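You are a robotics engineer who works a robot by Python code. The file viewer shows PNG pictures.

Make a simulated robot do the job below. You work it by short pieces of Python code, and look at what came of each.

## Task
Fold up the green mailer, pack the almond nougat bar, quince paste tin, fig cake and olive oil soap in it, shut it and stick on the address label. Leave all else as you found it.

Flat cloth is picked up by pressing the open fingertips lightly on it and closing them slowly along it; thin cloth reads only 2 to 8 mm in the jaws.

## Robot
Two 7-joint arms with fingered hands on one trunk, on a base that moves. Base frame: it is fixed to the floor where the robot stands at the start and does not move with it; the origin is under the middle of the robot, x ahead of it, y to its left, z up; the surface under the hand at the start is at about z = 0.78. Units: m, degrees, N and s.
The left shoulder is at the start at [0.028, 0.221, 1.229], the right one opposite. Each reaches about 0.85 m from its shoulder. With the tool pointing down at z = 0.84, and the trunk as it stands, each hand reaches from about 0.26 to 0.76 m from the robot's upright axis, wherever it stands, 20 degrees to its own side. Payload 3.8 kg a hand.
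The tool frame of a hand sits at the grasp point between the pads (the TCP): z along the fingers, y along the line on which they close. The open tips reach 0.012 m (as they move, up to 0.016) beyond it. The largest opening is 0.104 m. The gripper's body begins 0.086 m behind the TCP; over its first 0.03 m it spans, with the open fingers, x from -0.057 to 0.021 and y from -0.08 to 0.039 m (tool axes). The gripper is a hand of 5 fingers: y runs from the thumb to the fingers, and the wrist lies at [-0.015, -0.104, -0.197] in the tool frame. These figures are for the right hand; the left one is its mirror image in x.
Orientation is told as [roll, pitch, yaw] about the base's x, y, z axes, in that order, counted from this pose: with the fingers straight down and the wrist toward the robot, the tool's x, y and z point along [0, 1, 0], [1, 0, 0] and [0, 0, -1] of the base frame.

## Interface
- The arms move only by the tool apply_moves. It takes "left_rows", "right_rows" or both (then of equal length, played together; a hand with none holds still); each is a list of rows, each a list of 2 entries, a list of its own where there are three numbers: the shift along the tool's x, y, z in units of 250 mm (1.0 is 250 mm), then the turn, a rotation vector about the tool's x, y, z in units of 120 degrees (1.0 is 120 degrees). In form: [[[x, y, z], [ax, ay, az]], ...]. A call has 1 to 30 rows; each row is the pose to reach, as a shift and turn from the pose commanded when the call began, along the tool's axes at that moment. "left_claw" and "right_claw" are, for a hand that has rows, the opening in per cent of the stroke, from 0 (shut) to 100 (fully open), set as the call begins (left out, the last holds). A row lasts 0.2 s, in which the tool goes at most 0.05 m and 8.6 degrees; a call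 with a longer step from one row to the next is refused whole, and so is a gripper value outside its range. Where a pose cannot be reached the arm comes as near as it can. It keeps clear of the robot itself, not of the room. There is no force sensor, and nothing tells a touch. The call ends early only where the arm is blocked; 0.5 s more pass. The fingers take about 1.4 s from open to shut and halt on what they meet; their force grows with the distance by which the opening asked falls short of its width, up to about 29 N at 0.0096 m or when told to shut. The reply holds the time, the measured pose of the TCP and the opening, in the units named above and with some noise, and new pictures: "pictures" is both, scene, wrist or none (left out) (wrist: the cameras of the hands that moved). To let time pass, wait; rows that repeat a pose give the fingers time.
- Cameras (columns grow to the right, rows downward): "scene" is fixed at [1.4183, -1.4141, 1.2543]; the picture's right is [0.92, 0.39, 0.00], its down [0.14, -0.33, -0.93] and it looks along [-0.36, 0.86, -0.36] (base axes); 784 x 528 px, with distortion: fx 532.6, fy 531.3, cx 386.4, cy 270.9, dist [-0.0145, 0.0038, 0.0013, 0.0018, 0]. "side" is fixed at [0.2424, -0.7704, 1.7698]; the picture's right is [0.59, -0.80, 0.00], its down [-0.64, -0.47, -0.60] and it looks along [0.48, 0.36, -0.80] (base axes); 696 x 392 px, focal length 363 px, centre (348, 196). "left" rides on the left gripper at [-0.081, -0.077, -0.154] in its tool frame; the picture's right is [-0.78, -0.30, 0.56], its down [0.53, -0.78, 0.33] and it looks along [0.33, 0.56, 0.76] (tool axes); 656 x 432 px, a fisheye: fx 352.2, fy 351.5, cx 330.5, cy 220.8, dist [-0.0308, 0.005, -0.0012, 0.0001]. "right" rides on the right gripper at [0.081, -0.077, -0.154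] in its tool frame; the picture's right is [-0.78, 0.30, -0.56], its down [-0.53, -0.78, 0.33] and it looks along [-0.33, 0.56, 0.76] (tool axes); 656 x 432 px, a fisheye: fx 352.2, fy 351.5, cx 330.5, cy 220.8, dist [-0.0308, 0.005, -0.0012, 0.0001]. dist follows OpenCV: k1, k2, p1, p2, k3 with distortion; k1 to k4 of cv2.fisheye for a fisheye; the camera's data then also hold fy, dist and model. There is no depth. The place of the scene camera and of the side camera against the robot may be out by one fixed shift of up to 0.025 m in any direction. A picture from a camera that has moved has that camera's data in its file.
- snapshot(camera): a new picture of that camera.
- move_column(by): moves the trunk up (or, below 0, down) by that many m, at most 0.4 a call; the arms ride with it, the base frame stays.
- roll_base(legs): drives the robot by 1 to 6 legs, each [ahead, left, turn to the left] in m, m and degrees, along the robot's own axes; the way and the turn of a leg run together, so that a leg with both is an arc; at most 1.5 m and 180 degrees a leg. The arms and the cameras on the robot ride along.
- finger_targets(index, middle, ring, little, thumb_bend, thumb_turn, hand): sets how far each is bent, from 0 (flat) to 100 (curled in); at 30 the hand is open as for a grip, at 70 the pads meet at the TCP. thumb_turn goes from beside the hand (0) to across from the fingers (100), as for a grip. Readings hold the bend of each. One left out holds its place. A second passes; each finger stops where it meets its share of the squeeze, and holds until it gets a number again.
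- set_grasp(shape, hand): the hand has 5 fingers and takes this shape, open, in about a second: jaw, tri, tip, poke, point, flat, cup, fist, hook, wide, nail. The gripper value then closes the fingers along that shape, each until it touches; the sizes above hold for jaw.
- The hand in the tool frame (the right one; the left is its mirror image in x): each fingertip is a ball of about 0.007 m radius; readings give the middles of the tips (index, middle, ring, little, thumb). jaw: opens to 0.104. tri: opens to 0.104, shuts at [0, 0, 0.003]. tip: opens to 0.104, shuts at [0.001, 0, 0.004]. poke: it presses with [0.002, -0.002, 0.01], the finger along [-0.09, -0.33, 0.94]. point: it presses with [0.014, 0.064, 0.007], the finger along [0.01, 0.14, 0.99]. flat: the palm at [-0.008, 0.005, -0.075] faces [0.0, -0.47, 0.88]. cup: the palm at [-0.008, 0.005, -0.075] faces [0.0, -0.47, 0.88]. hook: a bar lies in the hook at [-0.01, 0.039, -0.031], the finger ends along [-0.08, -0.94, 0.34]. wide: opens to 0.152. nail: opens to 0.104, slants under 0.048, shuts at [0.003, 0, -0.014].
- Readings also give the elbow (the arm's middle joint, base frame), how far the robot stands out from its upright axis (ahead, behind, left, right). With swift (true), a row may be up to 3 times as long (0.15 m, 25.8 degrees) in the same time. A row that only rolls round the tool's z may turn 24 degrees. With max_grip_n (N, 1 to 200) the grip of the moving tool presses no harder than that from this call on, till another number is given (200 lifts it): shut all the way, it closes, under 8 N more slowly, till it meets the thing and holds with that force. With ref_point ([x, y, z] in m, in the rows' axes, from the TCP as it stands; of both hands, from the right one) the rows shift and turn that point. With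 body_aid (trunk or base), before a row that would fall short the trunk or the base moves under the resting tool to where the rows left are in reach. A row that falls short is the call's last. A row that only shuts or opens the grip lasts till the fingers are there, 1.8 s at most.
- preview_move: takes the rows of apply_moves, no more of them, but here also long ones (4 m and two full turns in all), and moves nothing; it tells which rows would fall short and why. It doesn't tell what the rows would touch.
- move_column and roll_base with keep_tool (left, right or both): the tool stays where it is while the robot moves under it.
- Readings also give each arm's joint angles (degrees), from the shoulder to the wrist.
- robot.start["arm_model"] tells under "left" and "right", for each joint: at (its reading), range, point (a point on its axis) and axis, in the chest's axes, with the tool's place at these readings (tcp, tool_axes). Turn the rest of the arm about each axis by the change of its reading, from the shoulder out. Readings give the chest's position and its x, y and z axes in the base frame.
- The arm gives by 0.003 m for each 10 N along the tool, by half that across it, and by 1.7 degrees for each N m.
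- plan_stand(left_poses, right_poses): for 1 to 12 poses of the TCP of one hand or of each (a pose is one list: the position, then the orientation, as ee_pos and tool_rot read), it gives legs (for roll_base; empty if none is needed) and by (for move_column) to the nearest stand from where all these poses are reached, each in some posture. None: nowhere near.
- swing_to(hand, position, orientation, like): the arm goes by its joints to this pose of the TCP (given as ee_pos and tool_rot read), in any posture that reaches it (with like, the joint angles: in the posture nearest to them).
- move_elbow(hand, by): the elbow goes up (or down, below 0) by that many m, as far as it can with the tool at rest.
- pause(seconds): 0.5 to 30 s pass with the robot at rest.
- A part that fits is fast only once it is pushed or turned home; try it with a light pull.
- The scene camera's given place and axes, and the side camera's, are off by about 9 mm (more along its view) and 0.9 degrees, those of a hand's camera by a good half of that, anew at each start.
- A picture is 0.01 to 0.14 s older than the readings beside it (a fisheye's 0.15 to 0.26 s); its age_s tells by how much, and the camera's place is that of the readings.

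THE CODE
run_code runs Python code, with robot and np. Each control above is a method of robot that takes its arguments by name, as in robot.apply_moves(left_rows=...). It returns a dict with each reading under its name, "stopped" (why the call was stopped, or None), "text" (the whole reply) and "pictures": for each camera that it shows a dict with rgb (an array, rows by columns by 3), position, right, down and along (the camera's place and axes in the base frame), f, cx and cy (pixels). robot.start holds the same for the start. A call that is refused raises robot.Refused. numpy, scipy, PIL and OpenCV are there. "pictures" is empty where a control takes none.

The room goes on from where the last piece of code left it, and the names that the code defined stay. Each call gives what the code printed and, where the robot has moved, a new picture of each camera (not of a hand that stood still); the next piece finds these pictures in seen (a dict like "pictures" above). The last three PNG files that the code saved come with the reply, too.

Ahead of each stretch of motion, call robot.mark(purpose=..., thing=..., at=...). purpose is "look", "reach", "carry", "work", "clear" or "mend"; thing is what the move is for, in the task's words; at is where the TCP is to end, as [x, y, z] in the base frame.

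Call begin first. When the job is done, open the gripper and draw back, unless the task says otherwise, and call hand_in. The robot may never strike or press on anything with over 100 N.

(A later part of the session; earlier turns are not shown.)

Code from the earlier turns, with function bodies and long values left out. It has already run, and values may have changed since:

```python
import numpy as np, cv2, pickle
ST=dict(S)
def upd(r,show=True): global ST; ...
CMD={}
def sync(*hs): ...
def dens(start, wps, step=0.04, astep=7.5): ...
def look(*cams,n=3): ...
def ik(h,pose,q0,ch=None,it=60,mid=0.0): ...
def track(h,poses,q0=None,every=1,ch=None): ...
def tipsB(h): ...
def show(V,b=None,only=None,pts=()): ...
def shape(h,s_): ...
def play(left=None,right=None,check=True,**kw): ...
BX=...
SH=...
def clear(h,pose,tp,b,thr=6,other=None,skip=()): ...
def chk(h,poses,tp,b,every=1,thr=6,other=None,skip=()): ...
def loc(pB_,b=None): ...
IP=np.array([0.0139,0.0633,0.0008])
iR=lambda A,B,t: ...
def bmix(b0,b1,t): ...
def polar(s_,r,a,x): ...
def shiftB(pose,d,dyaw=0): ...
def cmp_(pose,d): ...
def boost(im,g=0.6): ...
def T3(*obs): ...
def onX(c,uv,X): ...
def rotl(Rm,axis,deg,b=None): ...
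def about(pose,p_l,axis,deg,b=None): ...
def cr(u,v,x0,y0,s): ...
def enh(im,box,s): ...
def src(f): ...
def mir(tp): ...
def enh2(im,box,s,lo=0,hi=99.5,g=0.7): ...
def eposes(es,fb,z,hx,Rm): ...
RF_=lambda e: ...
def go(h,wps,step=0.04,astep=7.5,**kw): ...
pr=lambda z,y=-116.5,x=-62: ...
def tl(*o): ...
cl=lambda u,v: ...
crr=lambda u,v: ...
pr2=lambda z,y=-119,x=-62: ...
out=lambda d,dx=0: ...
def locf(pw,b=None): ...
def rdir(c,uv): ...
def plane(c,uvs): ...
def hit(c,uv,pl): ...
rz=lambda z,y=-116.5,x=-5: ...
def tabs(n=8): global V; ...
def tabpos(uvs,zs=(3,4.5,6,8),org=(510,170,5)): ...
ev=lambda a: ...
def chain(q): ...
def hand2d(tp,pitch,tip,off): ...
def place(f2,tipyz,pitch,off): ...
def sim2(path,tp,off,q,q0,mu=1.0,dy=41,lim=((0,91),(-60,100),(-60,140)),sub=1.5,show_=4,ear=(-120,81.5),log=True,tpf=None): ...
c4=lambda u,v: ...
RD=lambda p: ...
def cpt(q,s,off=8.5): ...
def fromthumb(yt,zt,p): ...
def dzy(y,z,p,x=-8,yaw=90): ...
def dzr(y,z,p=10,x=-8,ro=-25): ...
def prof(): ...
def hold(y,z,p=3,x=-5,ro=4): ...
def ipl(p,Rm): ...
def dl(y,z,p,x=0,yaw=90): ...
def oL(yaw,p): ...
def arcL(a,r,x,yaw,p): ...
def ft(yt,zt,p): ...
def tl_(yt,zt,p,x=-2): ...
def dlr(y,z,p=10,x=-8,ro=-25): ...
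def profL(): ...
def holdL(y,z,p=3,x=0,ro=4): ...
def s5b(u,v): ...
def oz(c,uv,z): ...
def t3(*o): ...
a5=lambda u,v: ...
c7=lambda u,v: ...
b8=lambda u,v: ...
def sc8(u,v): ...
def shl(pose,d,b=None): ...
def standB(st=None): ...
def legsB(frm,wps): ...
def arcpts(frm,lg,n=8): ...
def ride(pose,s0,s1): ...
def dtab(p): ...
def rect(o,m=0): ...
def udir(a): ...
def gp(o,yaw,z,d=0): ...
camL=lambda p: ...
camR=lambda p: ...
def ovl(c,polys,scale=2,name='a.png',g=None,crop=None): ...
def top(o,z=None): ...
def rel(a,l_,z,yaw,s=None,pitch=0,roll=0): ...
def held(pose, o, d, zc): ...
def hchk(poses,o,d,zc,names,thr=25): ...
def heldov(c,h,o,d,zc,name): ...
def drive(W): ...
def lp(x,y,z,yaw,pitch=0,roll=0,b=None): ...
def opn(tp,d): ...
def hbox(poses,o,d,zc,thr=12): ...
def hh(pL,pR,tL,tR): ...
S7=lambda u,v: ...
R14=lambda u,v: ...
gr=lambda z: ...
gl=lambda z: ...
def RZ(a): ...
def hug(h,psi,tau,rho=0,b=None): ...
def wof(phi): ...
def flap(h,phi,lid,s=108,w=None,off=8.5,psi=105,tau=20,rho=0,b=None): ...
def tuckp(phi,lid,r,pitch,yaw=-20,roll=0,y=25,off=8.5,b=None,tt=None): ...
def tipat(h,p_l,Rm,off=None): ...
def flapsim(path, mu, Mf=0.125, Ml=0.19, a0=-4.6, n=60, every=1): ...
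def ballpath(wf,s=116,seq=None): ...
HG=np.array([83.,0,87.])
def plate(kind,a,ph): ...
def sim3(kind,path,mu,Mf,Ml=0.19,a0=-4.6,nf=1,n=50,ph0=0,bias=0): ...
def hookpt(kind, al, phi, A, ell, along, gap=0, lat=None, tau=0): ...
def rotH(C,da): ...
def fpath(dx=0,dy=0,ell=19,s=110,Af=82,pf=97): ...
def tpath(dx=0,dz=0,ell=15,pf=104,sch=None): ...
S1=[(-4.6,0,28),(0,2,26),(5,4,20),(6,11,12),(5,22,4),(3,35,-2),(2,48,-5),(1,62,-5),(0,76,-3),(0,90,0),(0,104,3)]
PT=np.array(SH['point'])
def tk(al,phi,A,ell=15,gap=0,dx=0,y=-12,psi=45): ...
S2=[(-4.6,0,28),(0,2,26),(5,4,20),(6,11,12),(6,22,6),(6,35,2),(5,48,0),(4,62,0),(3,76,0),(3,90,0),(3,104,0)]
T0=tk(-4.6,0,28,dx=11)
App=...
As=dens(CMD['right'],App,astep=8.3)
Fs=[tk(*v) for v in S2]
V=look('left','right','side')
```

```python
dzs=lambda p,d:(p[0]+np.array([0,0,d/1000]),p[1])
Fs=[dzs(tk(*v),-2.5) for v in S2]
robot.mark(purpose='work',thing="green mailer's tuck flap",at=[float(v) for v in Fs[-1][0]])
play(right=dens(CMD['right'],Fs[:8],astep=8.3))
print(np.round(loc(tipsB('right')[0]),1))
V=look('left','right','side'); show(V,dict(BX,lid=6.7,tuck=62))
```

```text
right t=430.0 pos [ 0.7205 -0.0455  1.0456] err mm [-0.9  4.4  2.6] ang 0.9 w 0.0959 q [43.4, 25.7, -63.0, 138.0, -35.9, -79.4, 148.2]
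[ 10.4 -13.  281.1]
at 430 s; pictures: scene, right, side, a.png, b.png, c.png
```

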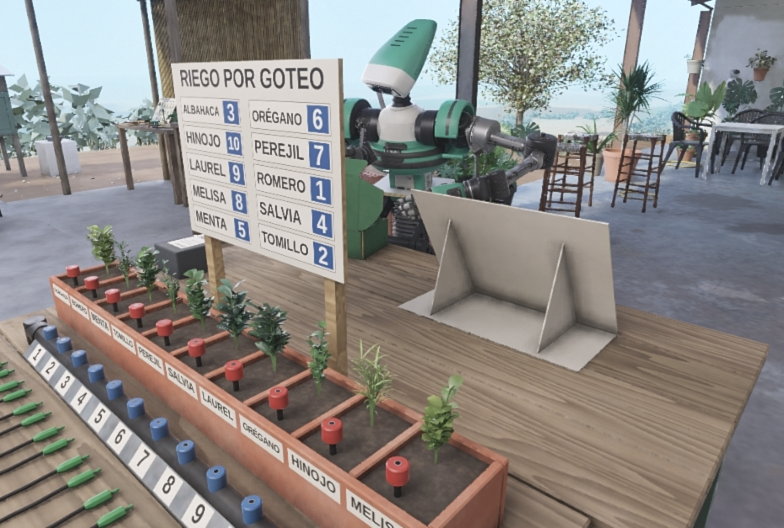

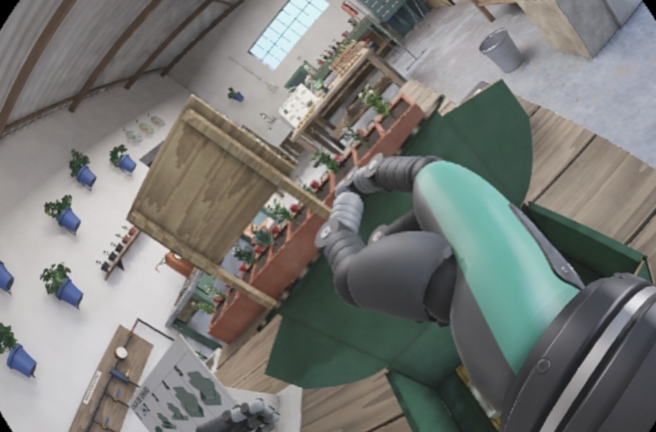

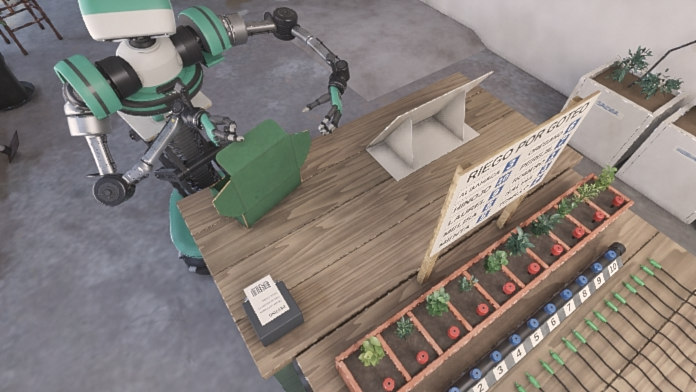

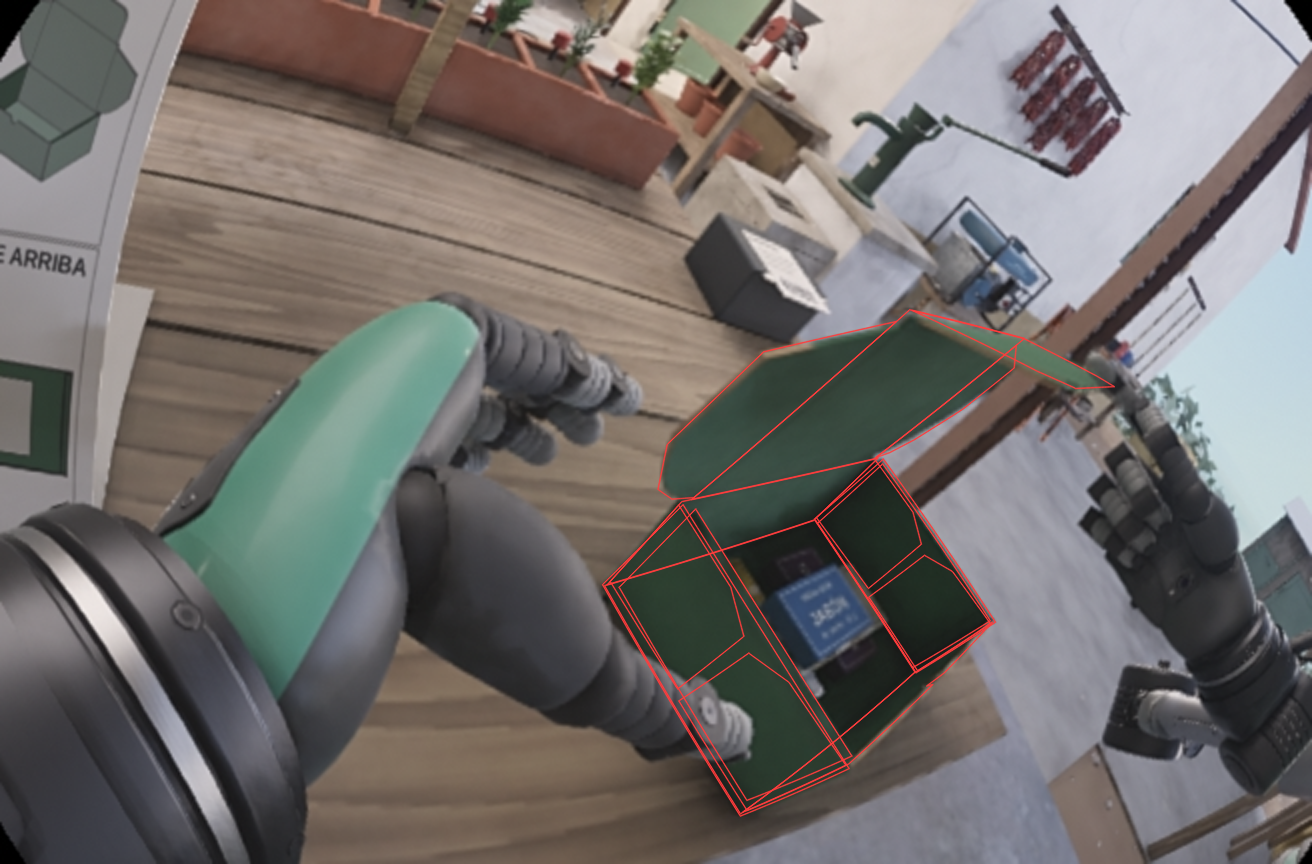

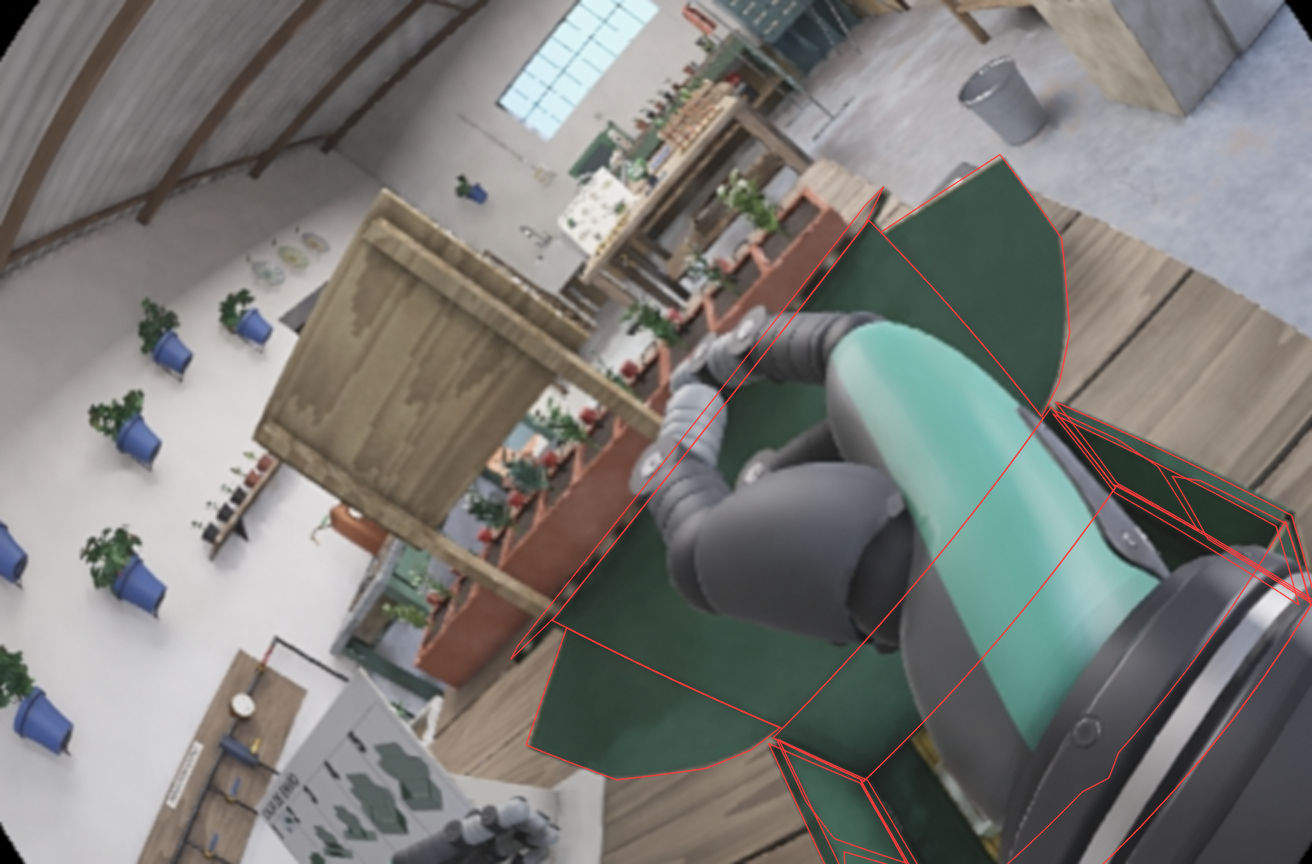

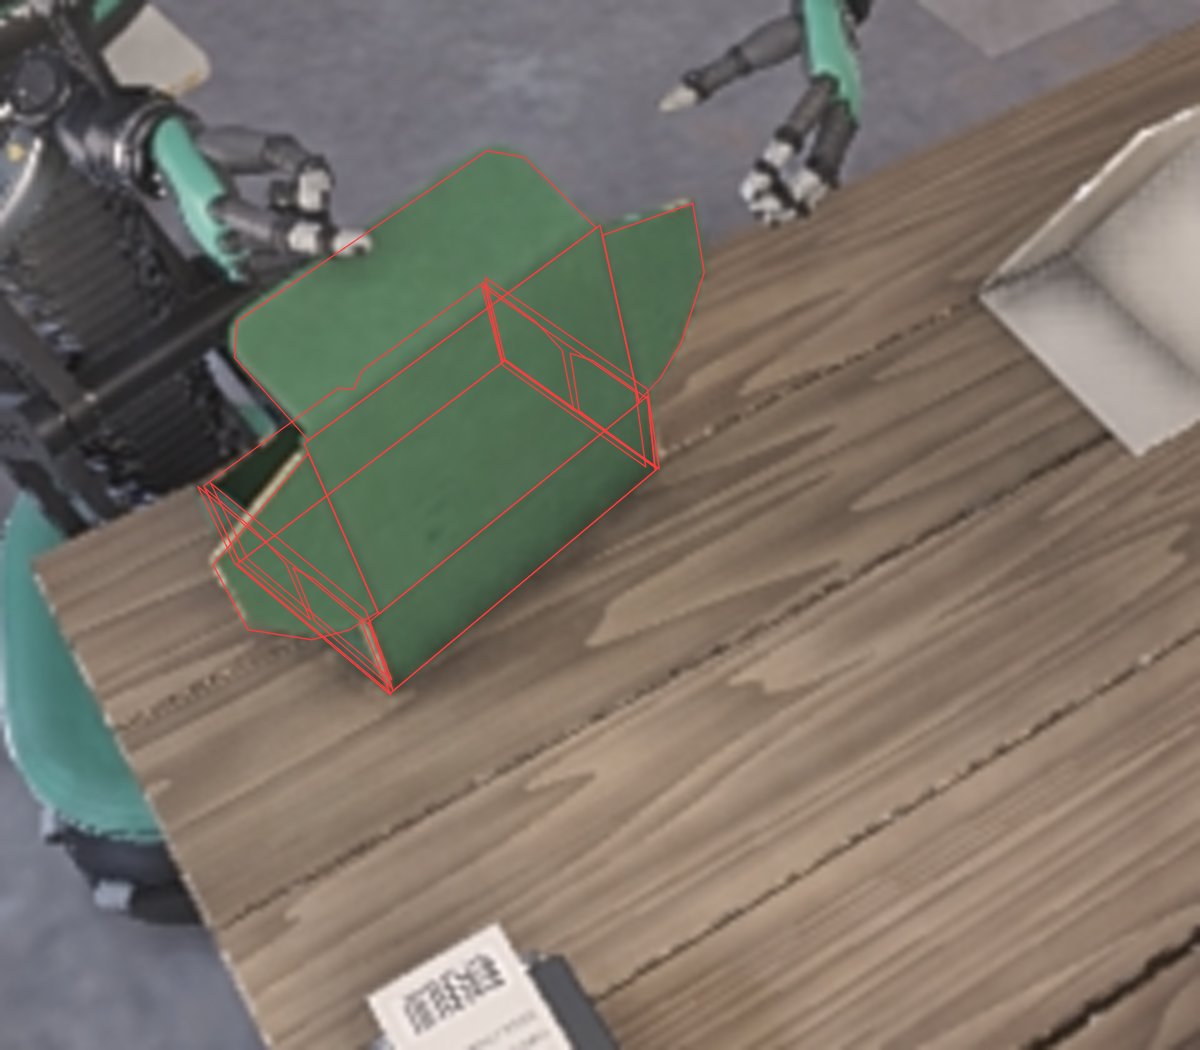

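```python
play(right=dens(CMD['right'],Fs[8:],astep=8.3))
print(np.round(loc(tipsB('right')[0]),1))
V=look('left','right','side'); show(V,dict(BX,lid=5.7,tuck=104))
```

```text
right t=431.6 pos [ 0.7227 -0.0442  0.9955] err mm [1.2 4.4 1.4] ang 0.6 w 0.0 q [38.6, 28.6, -66.6, 134.4, -43.4, -74.5, 155.5]
[ 11.1 -11.2 232.6]
at 432 s; pictures: scene, right, side, a.png, b.png, c.png
```

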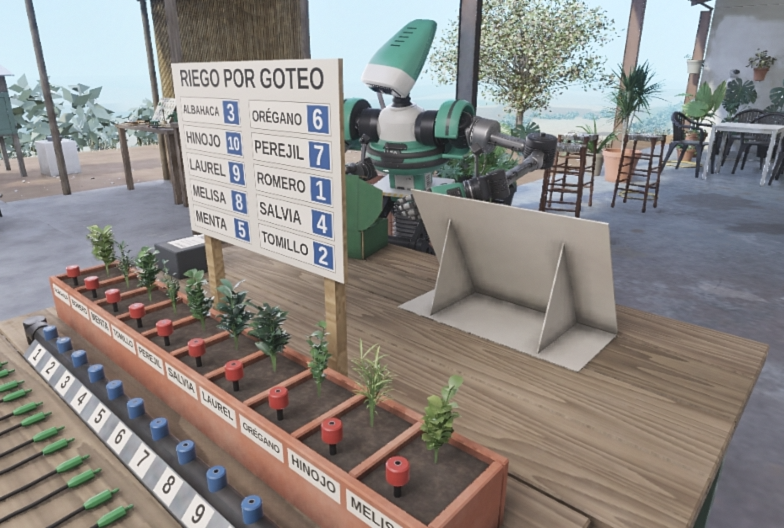

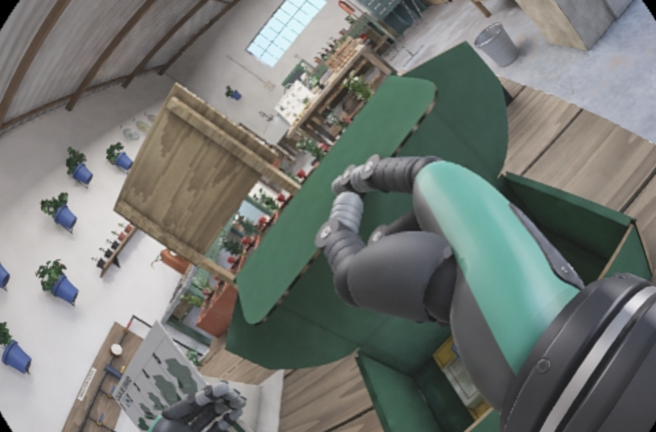

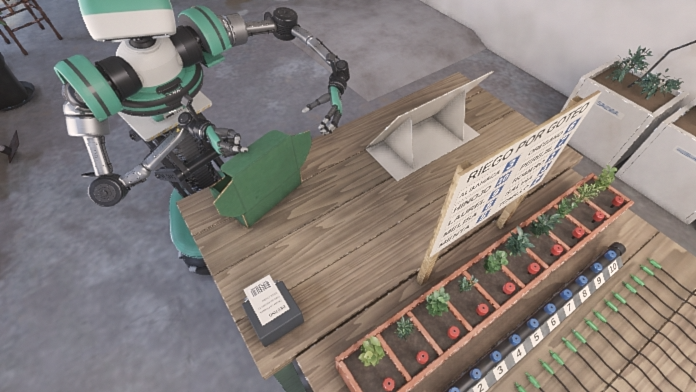

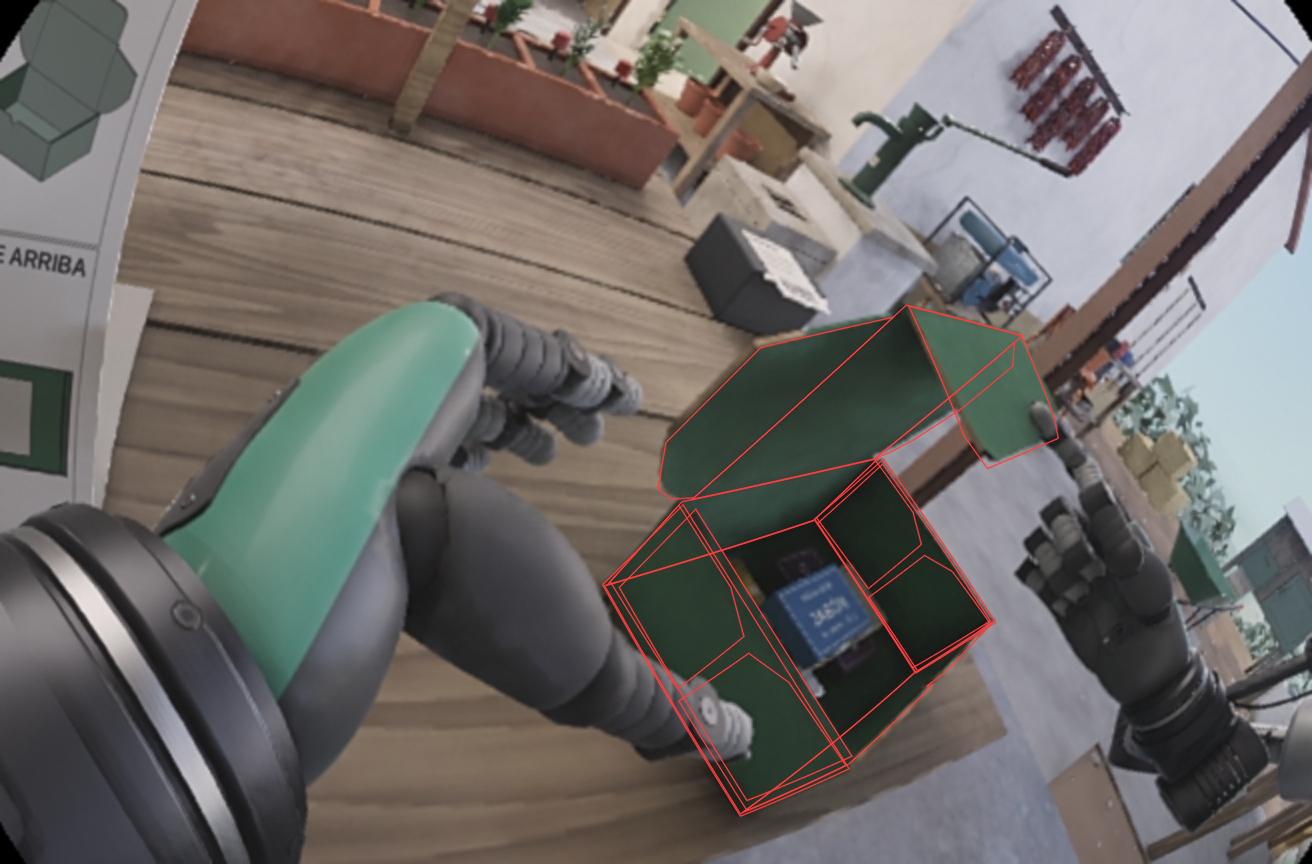

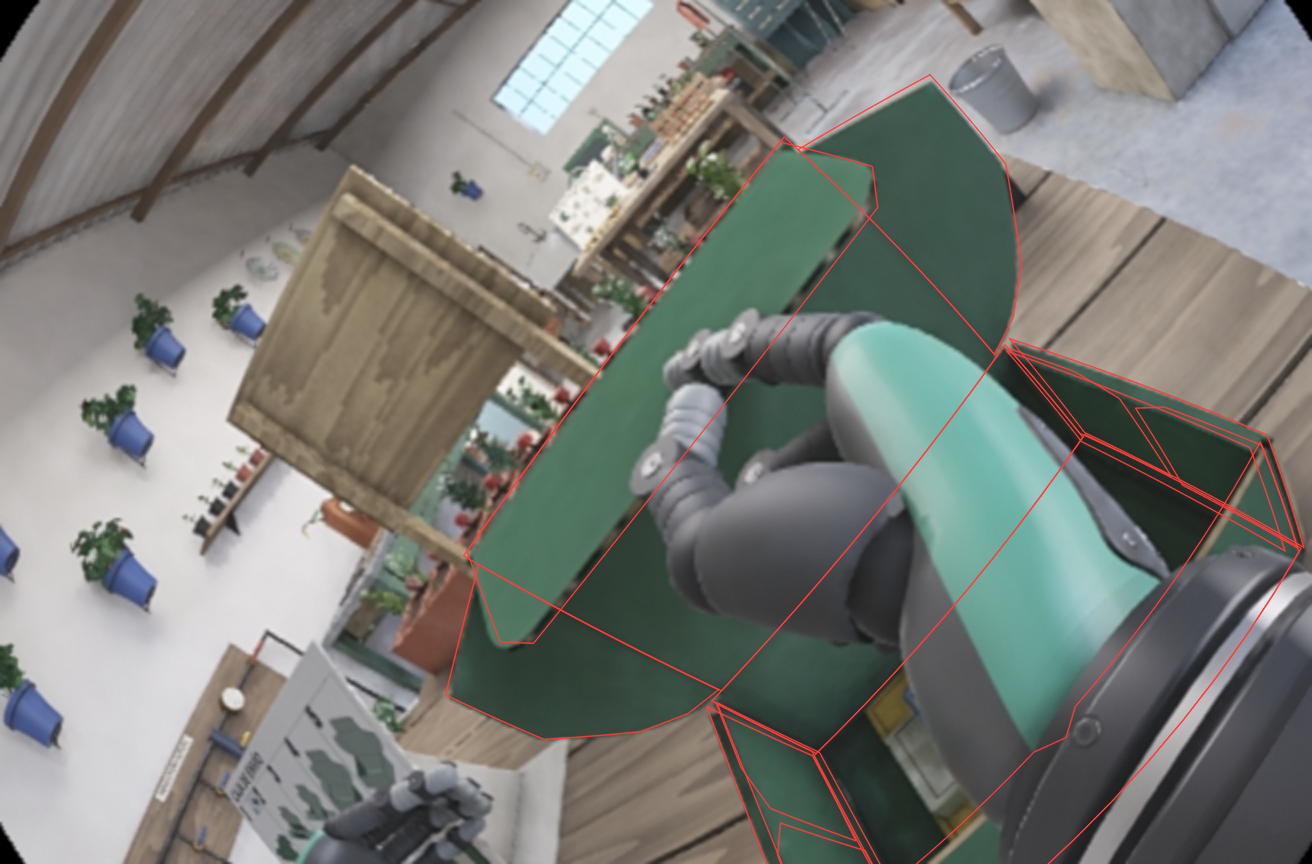

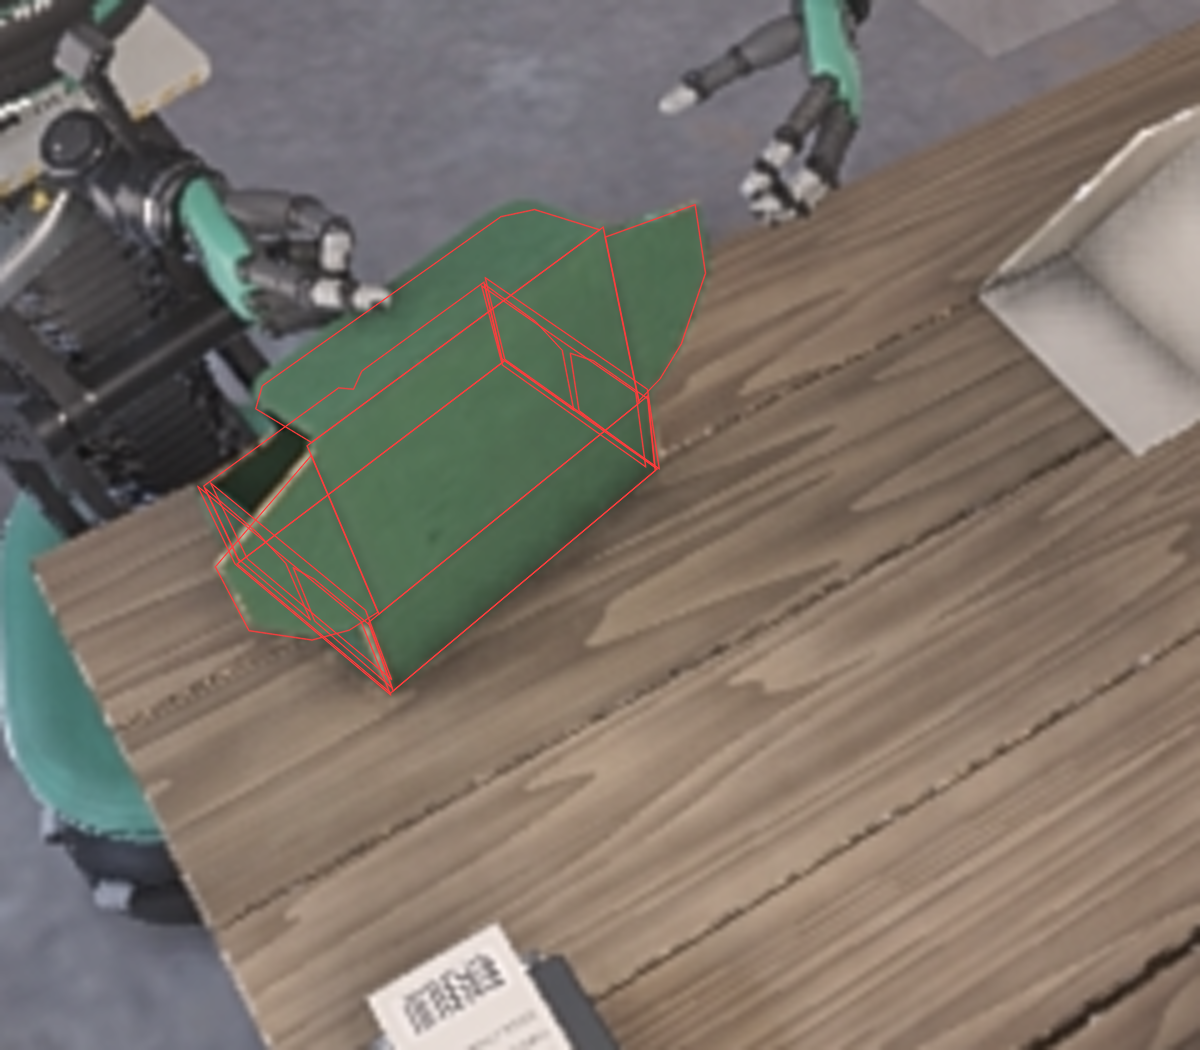

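```python
def fl(h,al,phi,A,tau=3,ell=19,s=110,dx=0,dy=0,da=0,gap=0):
    C,d=hookpt('flap',al,phi,A,ell,s,gap)
    if da: C=rotH(C,da)
    C=C+np.array([dx,dy,0])
    if h=='right': C=C*np.array([1,-1,1])
    return tipat(h,C,hug(h,A+8,tau))
RP=fl('right',-3,0,33,dx=6,dy=32)
print(np.round(locf(RP[0]+RP[1]@IP)))
Rw=[dzs(tk(2,84,0),-2),dzs(tk(0,64,0),0),tipat('right',(22,-16,300),hug('right',45,3)),tipat('right',(-5,-60,305),hug('right',45,3)),tipat('right',(10,-170,265),hug('right',48,3)),tipat('right',(70,-222,210),hug('right',44,3)),RP]
Rs=dens(CMD['right'],Rw,astep=8.3); print(len(Rs))
bb=dict(BX,lid=-1,tuck=60)
chk('right',Rs[3:],PT,bb,thr=14); track('right',Rs,every=3)
```

```text
[ 115. -215.  192.]
14
0 [ 41  27 -64 136 -39 -76 152] err 0.0000 elbow [-307. -416.   94.] wrist [-271. -116.  224.]
3 [ 42  23 -56 139 -30 -81 140] err 0.0296 elbow [-294. -395.   94.] wrist [-263. -123.  278.]
4 [ 36  20 -52 139 -34 -77 136] err 0.0592 elbow [-317. -385.   76.] wrist [-261. -127.  273.]
5 [ 32  27 -47 139 -31 -68 140] err 0.0724 elbow [-337. -421.   79.] wrist [-241. -158.  252.]
6 [ 31  40 -44 139 -27 -60 150] err 0.0806 elbow [-347. -480.  109.] wrist [-224. -200.  232.]
7 [ 33  55 -44 139 -27 -52 164] err 0.0835 elbow [-359. -537.  162.] wrist [-212. -248.  217.]
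8 [ 23  64 -34 139 -27 -42 171] err 0.0792 elbow [-392. -566.  189.] wrist [-208. -293.  209.]
9 [ 18  65 -30 139 -27 -43 171] err 0.0486 elbow [-402. -569.  191.] wrist [-209. -302.  204.]
12 [ 19  59 -30 131 -26 -44 166] err 0.0001 elbow [-398. -552.  164.] wrist [-181. -305.  184.]
13 [ 23  53 -33 126 -26 -44 163] err 0.0000 elbow [-382. -534.  146.] wrist [-159. -293.  176.]
at 432 s; pictures: none, as the robot has not moved
```

```python
Rw=[dzs(tk(2,84,0),-2),tipat('right',(22,-13,277),hug('right',48,2)),tipat('right',(26,-16,300),hug('right',55,4)),tipat('right',(22,-60,308),hug('right',80,10)),tipat('right',(25,-160,280),hug('right',92,12)),tipat('right',(80,-222,215),hug('right',62,12)),fl('right',-3,0,33,tau=10,dx=6,dy=32)]
Rs=dens(CMD['right'],Rw,astep=8.3); print(len(Rs))
chk('right',Rs[3:],PT,bb,thr=14); q=track('right',Rs,every=3)
FS=[(-3,0,33,10),(3,2,33,10),(9,5,33,10),(9,15,33,10),(7,27,33,10),(5,40,35,11),(4,52,42,13),(4,64,52,15),(4,76,63,17),(4,87,73,19),(4,97,82,20)]
def flseq(h): return [fl(h,-3,0,33,10,dx=18)]+[fl(h,*v) for v in FS]+[fl(h,4,97,82,20,da=d) for d in (10,20,30,40,50,56)]
print('right');track('right',dens(Rs[-1],flseq('right'),astep=8.3),q0=q,every=2)
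print('left');track('left',dens(CMD['left'],[fl('left',-3,0,33,tau=10,dx=6,dy=32)]+flseq('left'),astep=8.3),every=2)
for v in FS: print(v,clear('right',fl('right',*v),PT,dict(BX,lid=v[0]+2.7,dR=v[1],dL=v[1],tuck=60),thr=14))
for d in (30,50,56): print(d,np.round(locf(fl('right',4,97,82,20,da=d)[0]+fl('right',4,97,82,20,da=d)[1]@IP)),clear('right',fl('right',4,97,82,20,da=d),PT,dict(BX,lid=6.7+d,dR=97,dL=97,tuck=60),thr=14))
```

```text
17
right 0 {'indexT/tuck': 12, 'index2/tuck': 13}
right 1 {'indexT/tuck': 14}
right 4 {'indexT/tuck': 9, 'index2/tuck': 12}
0 [ 41  27 -64 136 -39 -76 152] err 0.0000 elbow [-307. -416.   94.] wrist [-271. -116.  224.]
3 [ 47  43 -48 142  -2 -60 142] err 0.0120 elbow [-298. -489.  151.] wrist [-229. -198.  290.]
4 [ 48  53 -44 142  11 -48 139] err 0.0148 elbow [-315. -529.  184.] wrist [-212. -237.  297.]
5 [ 49  64 -41 142  23 -36 136] err 0.0067 elbow [-338. -562.  223.] wrist [-203. -273.  306.]
6 [ 53  73 -43 141  38 -24 128] err 0.0000 elbow [-359. -583.  263.] wrist [-191. -305.  314.]
9 [ 109   92 -104  124  163  -24    4] err 0.0000 elbow [-421. -605.  320.] wrist [-138. -438.  293.]
12 [ 119   91 -124  130  153    6   10] err 0.0001 elbow [-421. -604.  314.] wrist [-164. -410.  244.]
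15 [ 114   74 -126  131  158   46   14] err 0.0001 elbow [-339. -582.  330.] wrist [-165. -329.  209.]
16 [ 111   65 -125  129  162   59   16] err 0.0001 elbow [-300. -561.  333.] wrist [-160. -294.  200.]
right
0 [ 53  59 -63 126 162  56 -12] err 0.0042 elbow [-320. -544.  205.] wrist [-151. -261.  197.]
2 [ 51  63 -63 133 162  59 -11] err 0.0003 elbow [-334. -556.  213.] wrist [-182. -264.  202.]
4 [ 49  66 -63 138 159  62 -10] err 0.0000 elbow [-346. -563.  217.] wrist [-210. -263.  200.]
6 [ 48  66 -64 141 159  64 -11] err 0.0003 elbow [-350. -565.  218.] wrist [-231. -259.  202.]
7 [ 45  71 -61 141 161  53 -13] err 0.0109 elbow [-364. -576.  231.] wrist [-227. -278.  204.]
8 [ 57  76 -71 141 162  46  -9] err 0.0103 elbow [-368. -586.  262.] wrist [-223. -295.  208.]
10 [ 86  83 -98 141 163  30  -5] err 0.0002 elbow [-383. -597.  303.] wrist [-214. -327.  219.]
12 [ 113   85 -122  136  163   13   -5] err 0.0002 elbow [-389. -599.  319.] wrist [-188. -355.  226.]
14 [ 116   84 -123  129  162   -2   -5] err 0.0002 elbow [-384. -597.  323.] wrist [-157. -376.  231.]
16 [ 105   85 -114  129  163   -8  -10] err 0.0001 elbow [-392. -599.  316.] wrist [-159. -386.  223.]
18 [ 11  87 -25 132 163  -7 -17] err 0.0002 elbow [-416. -603.  296.] wrist [-188. -389.  194.]
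20 [ -9  81 -11 131 162  -8 -24] err 0.0000 elbow [-433. -600.  268.] wrist [-205. -390.  157.]
21 [ -9  80 -13 130 160  -8 -25] err 0.0000 elbow [-436. -599.  258.] wrist [-208. -390.  145.]
left
0 [ 55  82 -55  98 163 -41 -12] err 0.0000 elbow [-437.  417.  290.] wrist [-116.  380.  226.]
2 [ 15  84 -18 112 163 -16  -9] err 0.0001 elbow [-463.  419.  285.] wrist [-154.  327.  217.]
4 [ 15  82 -22 124 163  12  -7] err 0.0001 elbow [-463.  417.  276.] wrist [-181.  260.  209.]
6 [ 40  76 -50 130 163  41  -7] err 0.0001 elbow [-430.  408.  251.] wrist [-194.  184.  202.]
8 [ 48  60 -57 128 163  59 -14] err 0.0000 elbow [-379.  375.  200.] wrist [-180.  113.  200.]
10 [ 45  64 -57 135 161  62 -12] err 0.0003 elbow [-395.  384.  208.] wrist [-212.  111.  202.]
12 [ 42  66 -58 140 158  65 -10] err 0.0000 elbow [-406.  390.  212.] wrist [-239.  106.  200.]
14 [ 46  67 -64 141 156  66  -9] err 0.0117 elbow [-401.  390.  216.] wrist [-251.   97.  196.]
15 [ 57  73 -75 141 158  57  -6] err 0.0240 elbow [-406.  403.  250.] wrist [-249.  118.  196.]
16 [ 67  78 -84 141 158  49  -3] err 0.0245 elbow [-415.  411.  275.] wrist [-247.  138.  200.]
17 [ 75  81 -91 141 159  40  -2] err 0.0217 elbow [-428.  415.  292.] wrist [-245.  155.  206.]
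18 [ 80  85 -94 141 160  32  -3] err 0.0123 elbow [-443.  419.  303.] wrist [-244.  172.  214.]
20 [ 135   88 -146  139  163   16   -6] err 0.0004 elbow [-457.  421.  319.] wrist [-231.  200.  226.]
21 [ 136   88 -146  135  163    8   -6] err 0.0033 elbow [-456.  421.  321.] wrist [-218.  214.  227.]
22 [ 138   87 -146  132  163    1   -7] err 0.0010 elbow [-453.  421.  324.] wrist [-204.  226.  230.]
24 [ 130   89 -139  132  159   -5   -6] err 0.0002 elbow [-463.  421.  315.] wrist [-208.  235.  223.]
26 [ 126   95 -141  135  160   -5  -14] err 0.0053 elbow [-488.  421.  301.] wrist [-238.  233.  198.]
27 [ 124   96 -141  136  160   -4  -17] err 0.0142 elbow [-497.  420.  297.] wrist [-249.  233.  187.]
28 [ 121   97 -141  137  160   -4  -20] err 0.0264 elbow [-503.  419.  296.] wrist [-258.  234.  177.]
29 [ 120   97 -141  137  160   -4  -21] err 0.0350 elbow [-504.  419.  296.] wrist [-261.  235.  172.]
(-3, 0, 33, 10) {'index2/dR': -2, 'indexT/dR': 12, 'index1/dR': 12, 'thumbT/dR': 13}
(3, 2, 33, 10) {'index2/dR': -2, 'thumbT/dR': 12, 'indexT/dR': 12, 'index1/dR': 12}
(9, 5, 33, 10) {'index2/dR': -2, 'thumbT/dR': 11, 'index1/dR': 11, 'indexT/dR': 12}
(9, 15, 33, 10) {'index2/dR': -2, 'indexT/dR': 11, 'index1/dR': 11, 'thumbT/dR': 12}
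(7, 27, 33, 10) {'index2/dR': -2, 'indexT/dR': 9, 'index1/dR': 11, 'thumbT/dR': 12}
(5, 40, 35, 11) {'index2/dR': -2, 'indexT/dR': 5, 'index1/dR': 11, 'thumbT/dR': 12}
(4, 52, 42, 13) {'index2/dR': -1, 'indexT/dR': 1, 'thumbT/dR': 11, 'index1/dR': 12}
(4, 64, 52, 15) {'indexT/dR': 1, 'index2/dR': 3, 'thumbT/dR': 8, 'thumb2/dR': 12}
(4, 76, 63, 17) {'indexT/dR': 1, 'index2/dR': 6, 'thumbT/dR': 12, 'thumb2/dR': 13}
(4, 87, 73, 19) {'indexT/dR': 1, 'index2/dR': 7}
(4, 97, 82, 20) {'indexT/dR': 0, 'index2/dR': 8}
30 [ -13. -116.  151.] {'indexT/dR': 0, 'index2/dR': 8}
50 [ -31. -116.  114.] {'indexT/dR': 0, 'index2/dR': 7}
56 [ -33. -116.  102.] {'indexT/dR': 0, 'index2/dR': 7, 'indexT/iR': 9, 'indexT/sR': 10, 'index2/sR': 11, 'index2/iR': 12}
at 432 s; pictures: none, as the robot has not moved
```

```python
def chest_for(up=0.0,back=0.0,left=0.0):
    x,y,hd=ST['robot x, y, heading']; f_=up/0.123
    fw_=0.027+(-0.009-0.027)*f_-back; pit=np.radians(11.1+(-3.7-11.1)*f_)
    Rp=np.array([[np.cos(pit),0,np.sin(pit)],[0,1,0],[-np.sin(pit),0,np.cos(pit)]])
    return (np.array([x,y,1.109+up])+RZ(hd)@np.array([fw_,left,0]),RZ(hd)@Rp)
print([np.round(c,3).tolist() for c in chest_for()])
def qtrack(h,poses,q0,ch=None,mid=0.0):
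    Q=[];E=[];q=np.array(q0,float)
    for p in poses:
        r_=ik(h,p,q,ch,mid=mid); q=r_[0]; Q.append(q.copy()); E.append(r_[1])
    return np.array(Q),np.array(E)
r_=ik('right',CMD['right'],np.array(ST['right_joint angles'],float)); print(type(r_),len(r_),r_[1])
def summ(tag,Q,E):
    print(tag,'err %.3f'%np.max(E),'q4max %d'%Q[:,3].max(),'q5 %d..%d'%(Q[:,4].min(),Q[:,4].max()),'q6 %d..%d'%(Q[:,5].min(),Q[:,5].max()),'q7 %d..%d'%(Q[:,6].min(),Q[:,6].max()),'maxstep %d'%np.abs(np.diff(Q,axis=0)).max())
for up,back in [(0.12,0),(0,0.1),(0.12,0.06),(0.2,0)]:
  ch=chest_for(up,back)
  for t0,t1 in [(10,20),(25,30),(35,40)]:
    FS2=[(a,p,A,t0+(t1-t0)*(t-10)/10) for a,p,A,t in FS]
    sq=lambda h:[fl(h,-3,0,33,t0,dx=6,dy=32),fl(h,-3,0,33,t0,dx=18)]+[fl(h,*v) for v in FS2]+[fl(h,4,97,82,t1,da=d) for d in (10,20,30,40,50,56)]
    for h,pre in (('right',Rw[:-1]),('left',[])):
        a_=dens(CMD[h],pre+sq(h)[:1]); b_=dens(a_[-1],sq(h)[1:])
        Q,E=qtrack(h,a_+b_,ST[h+'_joint angles'],ch); summ((up,back,t0,h),Q[len(a_)-1:],E[len(a_)-1:])
```

```text
[[0.723, 0.394, 1.109], [[-0.087, 0.996, -0.017], [-0.977, -0.089, -0.192], [-0.193, 0.0, 0.981]]]
<class 'tuple'> 3 7.118497453258607e-05
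(0.12, 0, 10, 'right') err 0.000 q4max 122 q5 -31..15 q6 -25..17 q7 110..134 maxstep 14
(0.12, 0, 10, 'left') err 0.000 q4max 124 q5 136..162 q6 -14..32 q7 -43..-24 maxstep 8
(0.12, 0, 25, 'right') err 0.000 q4max 127 q5 -20..72 q6 -50..15 q7 60..131 maxstep 39
(0.12, 0, 25, 'left') err 0.006 q4max 129 q5 156..162 q6 -3..56 q7 -42..-20 maxstep 21
(0.12, 0, 35, 'right') err 0.000 q4max 130 q5 -9..75 q6 -64..-7 q7 55..128 maxstep 17
(0.12, 0, 35, 'left') err 0.110 q4max 131 q5 114..162 q6 19..62 q7 30..45 maxstep 14
(0, 0.1, 10, 'right') err 0.064 q4max 124 q5 109..159 q6 -22..54 q7 -14..52 maxstep 74
(0, 0.1, 10, 'left') err 0.074 q4max 127 q5 124..162 q6 -14..56 q7 -27..36 maxstep 90
(0, 0.1, 25, 'right') err 0.105 q4max 123 q5 156..162 q6 -12..50 q7 -11..27 maxstep 19
(0, 0.1, 25, 'left') err 0.000 q4max 128 q5 6..109 q6 -66..-4 q7 45..153 maxstep 23
(0, 0.1, 35, 'right') err 0.148 q4max 123 q5 73..160 q6 -17..48 q7 2..75 maxstep 62
(0, 0.1, 35, 'left') err 0.000 q4max 127 q5 20..90 q6 -71..-16 q7 59..146 maxstep 15
(0.12, 0.06, 10, 'right') err 0.000 q4max 111 q5 -16..37 q6 -22..22 q7 100..121 maxstep 22
(0.12, 0.06, 10, 'left') err 0.000 q4max 114 q5 140..162 q6 -16..34 q7 -39..-21 maxstep 8
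(0.12, 0.06, 25, 'right') err 0.000 q4max 116 q5 -13..127 q6 -45..-9 q7 -6..115 maxstep 40
(0.12, 0.06, 25, 'left') err 0.019 q4max 118 q5 125..162 q6 -9..53 q7 -54..17 maxstep 62
(0.12, 0.06, 35, 'right') err 0.000 q4max 118 q5 -5..84 q6 -59..-13 q7 41..117 maxstep 14
(0.12, 0.06, 35, 'left') err 0.056 q4max 120 q5 137..162 q6 0..57 q7 -114..-2 maxstep 105
(0.2, 0, 10, 'right') err 0.000 q4max 103 q5 -13..12 q6 -7..26 q7 95..126 maxstep 11
(0.2, 0, 10, 'left') err 0.000 q4max 105 q5 142..162 q6 -24..9 q7 -61..-34 maxstep 12
(0.2, 0, 25, 'right') err 0.000 q4max 110 q5 -22..38 q6 -29..16 q7 85..107 maxstep 19
(0.2, 0, 25, 'left') err 0.000 q4max 112 q5 145..162 q6 -11..44 q7 -50..-31 maxstep 7
(0.2, 0, 35, 'right') err 0.000 q4max 114 q5 -18..94 q6 -46..4 q7 34..112 maxstep 35
(0.2, 0, 35, 'left') err 0.014 q4max 116 q5 130..162 q6 1..51 q7 -70..-8 maxstep 48
at 432 s; pictures: none, as the robot has not moved
```

```python
def psiA(A,tau): return A+np.degrees(np.arctan(0.141/np.cos(np.radians(tau))))
def fl(h,al,phi,A,tau=45,ell=16,s=98,dx=0,dy=0,da=0,gap=0):
    C,d=hookpt('flap',al,phi,A,ell,s,gap)
    if da: C=rotH(C,da)
    C=C+np.array([dx,dy,0])
    if h=='right': C=C*np.array([1,-1,1])
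    return tipat(h,C,hug(h,psiA(A,tau),tau))
FS=[(-3,0,33,45),(3,2,33,45),(9,5,33,45),(9,15,33,45),(7,27,33,45),(5,40,36,45),(4,52,44,46),(4,64,54,47),(4,76,64,48),(4,87,74,49),(4,97,83,50)]
def flseq(h): return [fl(h,-3,0,33,dx=6,dy=30),fl(h,-3,0,33,dx=14)]+[fl(h,*v) for v in FS]+[fl(h,4,97,83,50,da=d) for d in (10,20,30,40,48)]
for back in (0.08,0.11):
    ch=chest_for(0,back); s0=standB(); s1=(s0[0]-back*1000*np.cos(np.radians(s0[2])),s0[1]-back*1000*np.sin(np.radians(s0[2])),s0[2])
    for h,st_ in (('right',tipat('right',(24,-14,298),hug('right',47,3))),('left',CMD['left'])):
        st_=ride(st_,s0,s1)
        a_=dens(st_,flseq(h)[:1]); b_=dens(a_[-1],flseq(h)[1:])
        Q,E=qtrack(h,[st_]+a_+b_,ST[h+'_joint angles'],ch); summ((back,h,'appr'),Q[:len(a_)+1],E[:len(a_)+1]); summ((back,h),Q[len(a_):],E[len(a_):])
print(clear('right',fl('right',-3,0,33,dx=14),PT,dict(BX,lid=-0.3,tuck=60),thr=14))
for v in FS: print(v,clear('right',fl('right',*v),PT,dict(BX,lid=v[0]+2.7,dR=v[1],dL=v[1],tuck=60),thr=12))
for d in (30,48): p=fl('right',4,97,83,50,da=d); print(d,np.round(locf(p[0]+p[1]@IP)),clear('right',p,PT,dict(BX,lid=6.7+d,dR=97,dL=97,tuck=60),thr=14))
```

```text
(0.08, 'right', 'appr') err 0.000 q4max 140 q5 -25..26 q6 -80..-72 q7 107..142 maxstep 8
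(0.08, 'right') err 0.000 q4max 127 q5 22..80 q6 -81..-41 q7 46..114 maxstep 9
(0.08, 'left', 'appr') err 0.000 q4max 117 q5 32..158 q6 -68..-23 q7 -10..123 maxstep 29
(0.08, 'left') err 0.000 q4max 129 q5 28..86 q6 -77..-31 q7 52..131 maxstep 10
(0.11, 'right', 'appr') err 0.000 q4max 140 q5 -25..26 q6 -80..-70 q7 104..142 maxstep 9
(0.11, 'right') err 0.000 q4max 120 q5 22..81 q6 -78..-44 q7 42..112 maxstep 9
(0.11, 'left', 'appr') err 0.000 q4max 111 q5 33..158 q6 -65..-24 q7 -10..122 maxstep 28
(0.11, 'left') err 0.000 q4max 123 q5 29..88 q6 -74..-31 q7 49..129 maxstep 11
{'thumbT/dR': -5, 'thumb2/dR': -1, 'index2/dR': 3, 'index1/dR': 3, 'middle1/dR': 9, 'middle2/dR': 9}
(-3, 0, 33, 45) {'index2/dR': -3, 'index1/dR': 7, 'thumbT/dR': 9, 'indexT/dR': 10}
(3, 2, 33, 45) {'index2/dR': -2, 'index1/dR': 6, 'thumbT/dR': 6, 'indexT/dR': 10, 'thumb2/dR': 11}
(9, 5, 33, 45) {'index2/dR': -1, 'thumbT/dR': 4, 'index1/dR': 5, 'thumb2/dR': 9, 'indexT/dR': 10}
(9, 15, 33, 45) {'index2/dR': -1, 'index1/dR': 5, 'thumbT/dR': 6, 'indexT/dR': 9, 'thumb2/dR': 11}
(7, 27, 33, 45) {'index2/dR': -1, 'index1/dR': 5, 'indexT/dR': 7, 'thumbT/dR': 8}
(5, 40, 36, 45) {'index2/dR': -1, 'indexT/dR': 4, 'index1/dR': 5, 'thumbT/dR': 9}
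(4, 52, 44, 46) {'index2/dR': 0, 'indexT/dR': 1, 'index1/dR': 6, 'thumbT/dR': 7}
(4, 64, 54, 47) {'indexT/dR': 1, 'index2/dR': 2, 'thumbT/dR': 3, 'thumb2/dR': 9}
(4, 76, 64, 48) {'indexT/dR': 1, 'index2/dR': 4, 'thumbT/dR': 5, 'thumb2/dR': 8}
(4, 87, 74, 49) {'indexT/dR': 1, 'index2/dR': 5}
(4, 97, 83, 50) {'indexT/dR': 0, 'index2/dR': 6}
30 [  -9. -116.  140.] {'indexT/dR': 0, 'index2/dR': 5}
48 [ -22. -116.  109.] {'indexT/dR': 0, 'index2/dR': 5}
at 432 s; pictures: none, as the robot has not moved
```

```python
Rw=[dzs(tk(2,84,0),-2),tipat('right',(24,-13,277),hug('right',46,3)),tipat('right',(30,-14,303),hug('right',46,8))]
robot.mark(purpose='reach',thing="green mailer's dust flaps",at=[float(v) for v in fl('right',-3,0,33)[0]])
play(right=dens(CMD['right'],Rw))
shape('right','tip'); shape('left','tip')
r=robot.roll_base(legs=[[-0.10,0,0]]); upd(r,False); print(r['stopped'],standB())
V=look('left','right','side'); sync('left','right')
print(ST['left_bend'],ST['left_fingertips']);print(ST['right_bend'],ST['right_fingertips'])
show(V,dict(BX,lid=-1,tuck=60))
```

```text
right t=432.6 pos [ 0.7166 -0.0612  1.0661] err mm [ 0.1 -0.4 -2.2] ang 0.1 w 0.0961 q [49.4, 22.7, -56.5, 138.6, -20.0, -86.3, 137.3]
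tip [31.0, 94.0, 96.0, 97.0, 32.0, 97.0] [[0.0003, 0.0585, 0.0018], [-0.0087, -0.0041, -0.0483], [-0.0253, -0.0085, -0.0575], [-0.0355, -0.0092, -0.0623], [0.0007, -0.0561, 0.0033]]
tip [33.0, 90.0, 92.0, 92.0, 28.0, 98.0] [[-0.0014, 0.0547, 0.0043], [0.0092, -0.0031, -0.0426], [0.0242, -0.0066, -0.0495], [0.0371, -0.0088, -0.0555], [0.0002, -0.059, 0.0024]]
None (np.float64(-635.8664657664001), np.float64(-100.73987751744752), np.float64(2.859973390051664))
[33.0, 93.0, 95.0, 96.0, 33.0, 97.0] [[-0.0014, 0.0547, 0.0043], [0.0091, -0.0042, -0.0471], [0.0249, -0.0068, -0.0552], [0.0359, -0.0082, -0.0606], [0.0, -0.0602, 0.0012]]
[31.0, 93.0, 95.0, 96.0, 33.0, 97.0] [[0.0003, 0.0585, 0.0018], [-0.0089, -0.0042, -0.0474], [-0.0245, -0.0077, -0.056], [-0.0365, -0.0079, -0.0623], [0.0003, -0.0603, 0.0025]]
at 439 s; pictures: scene, right, left, side, a.png, b.png, c.png
```

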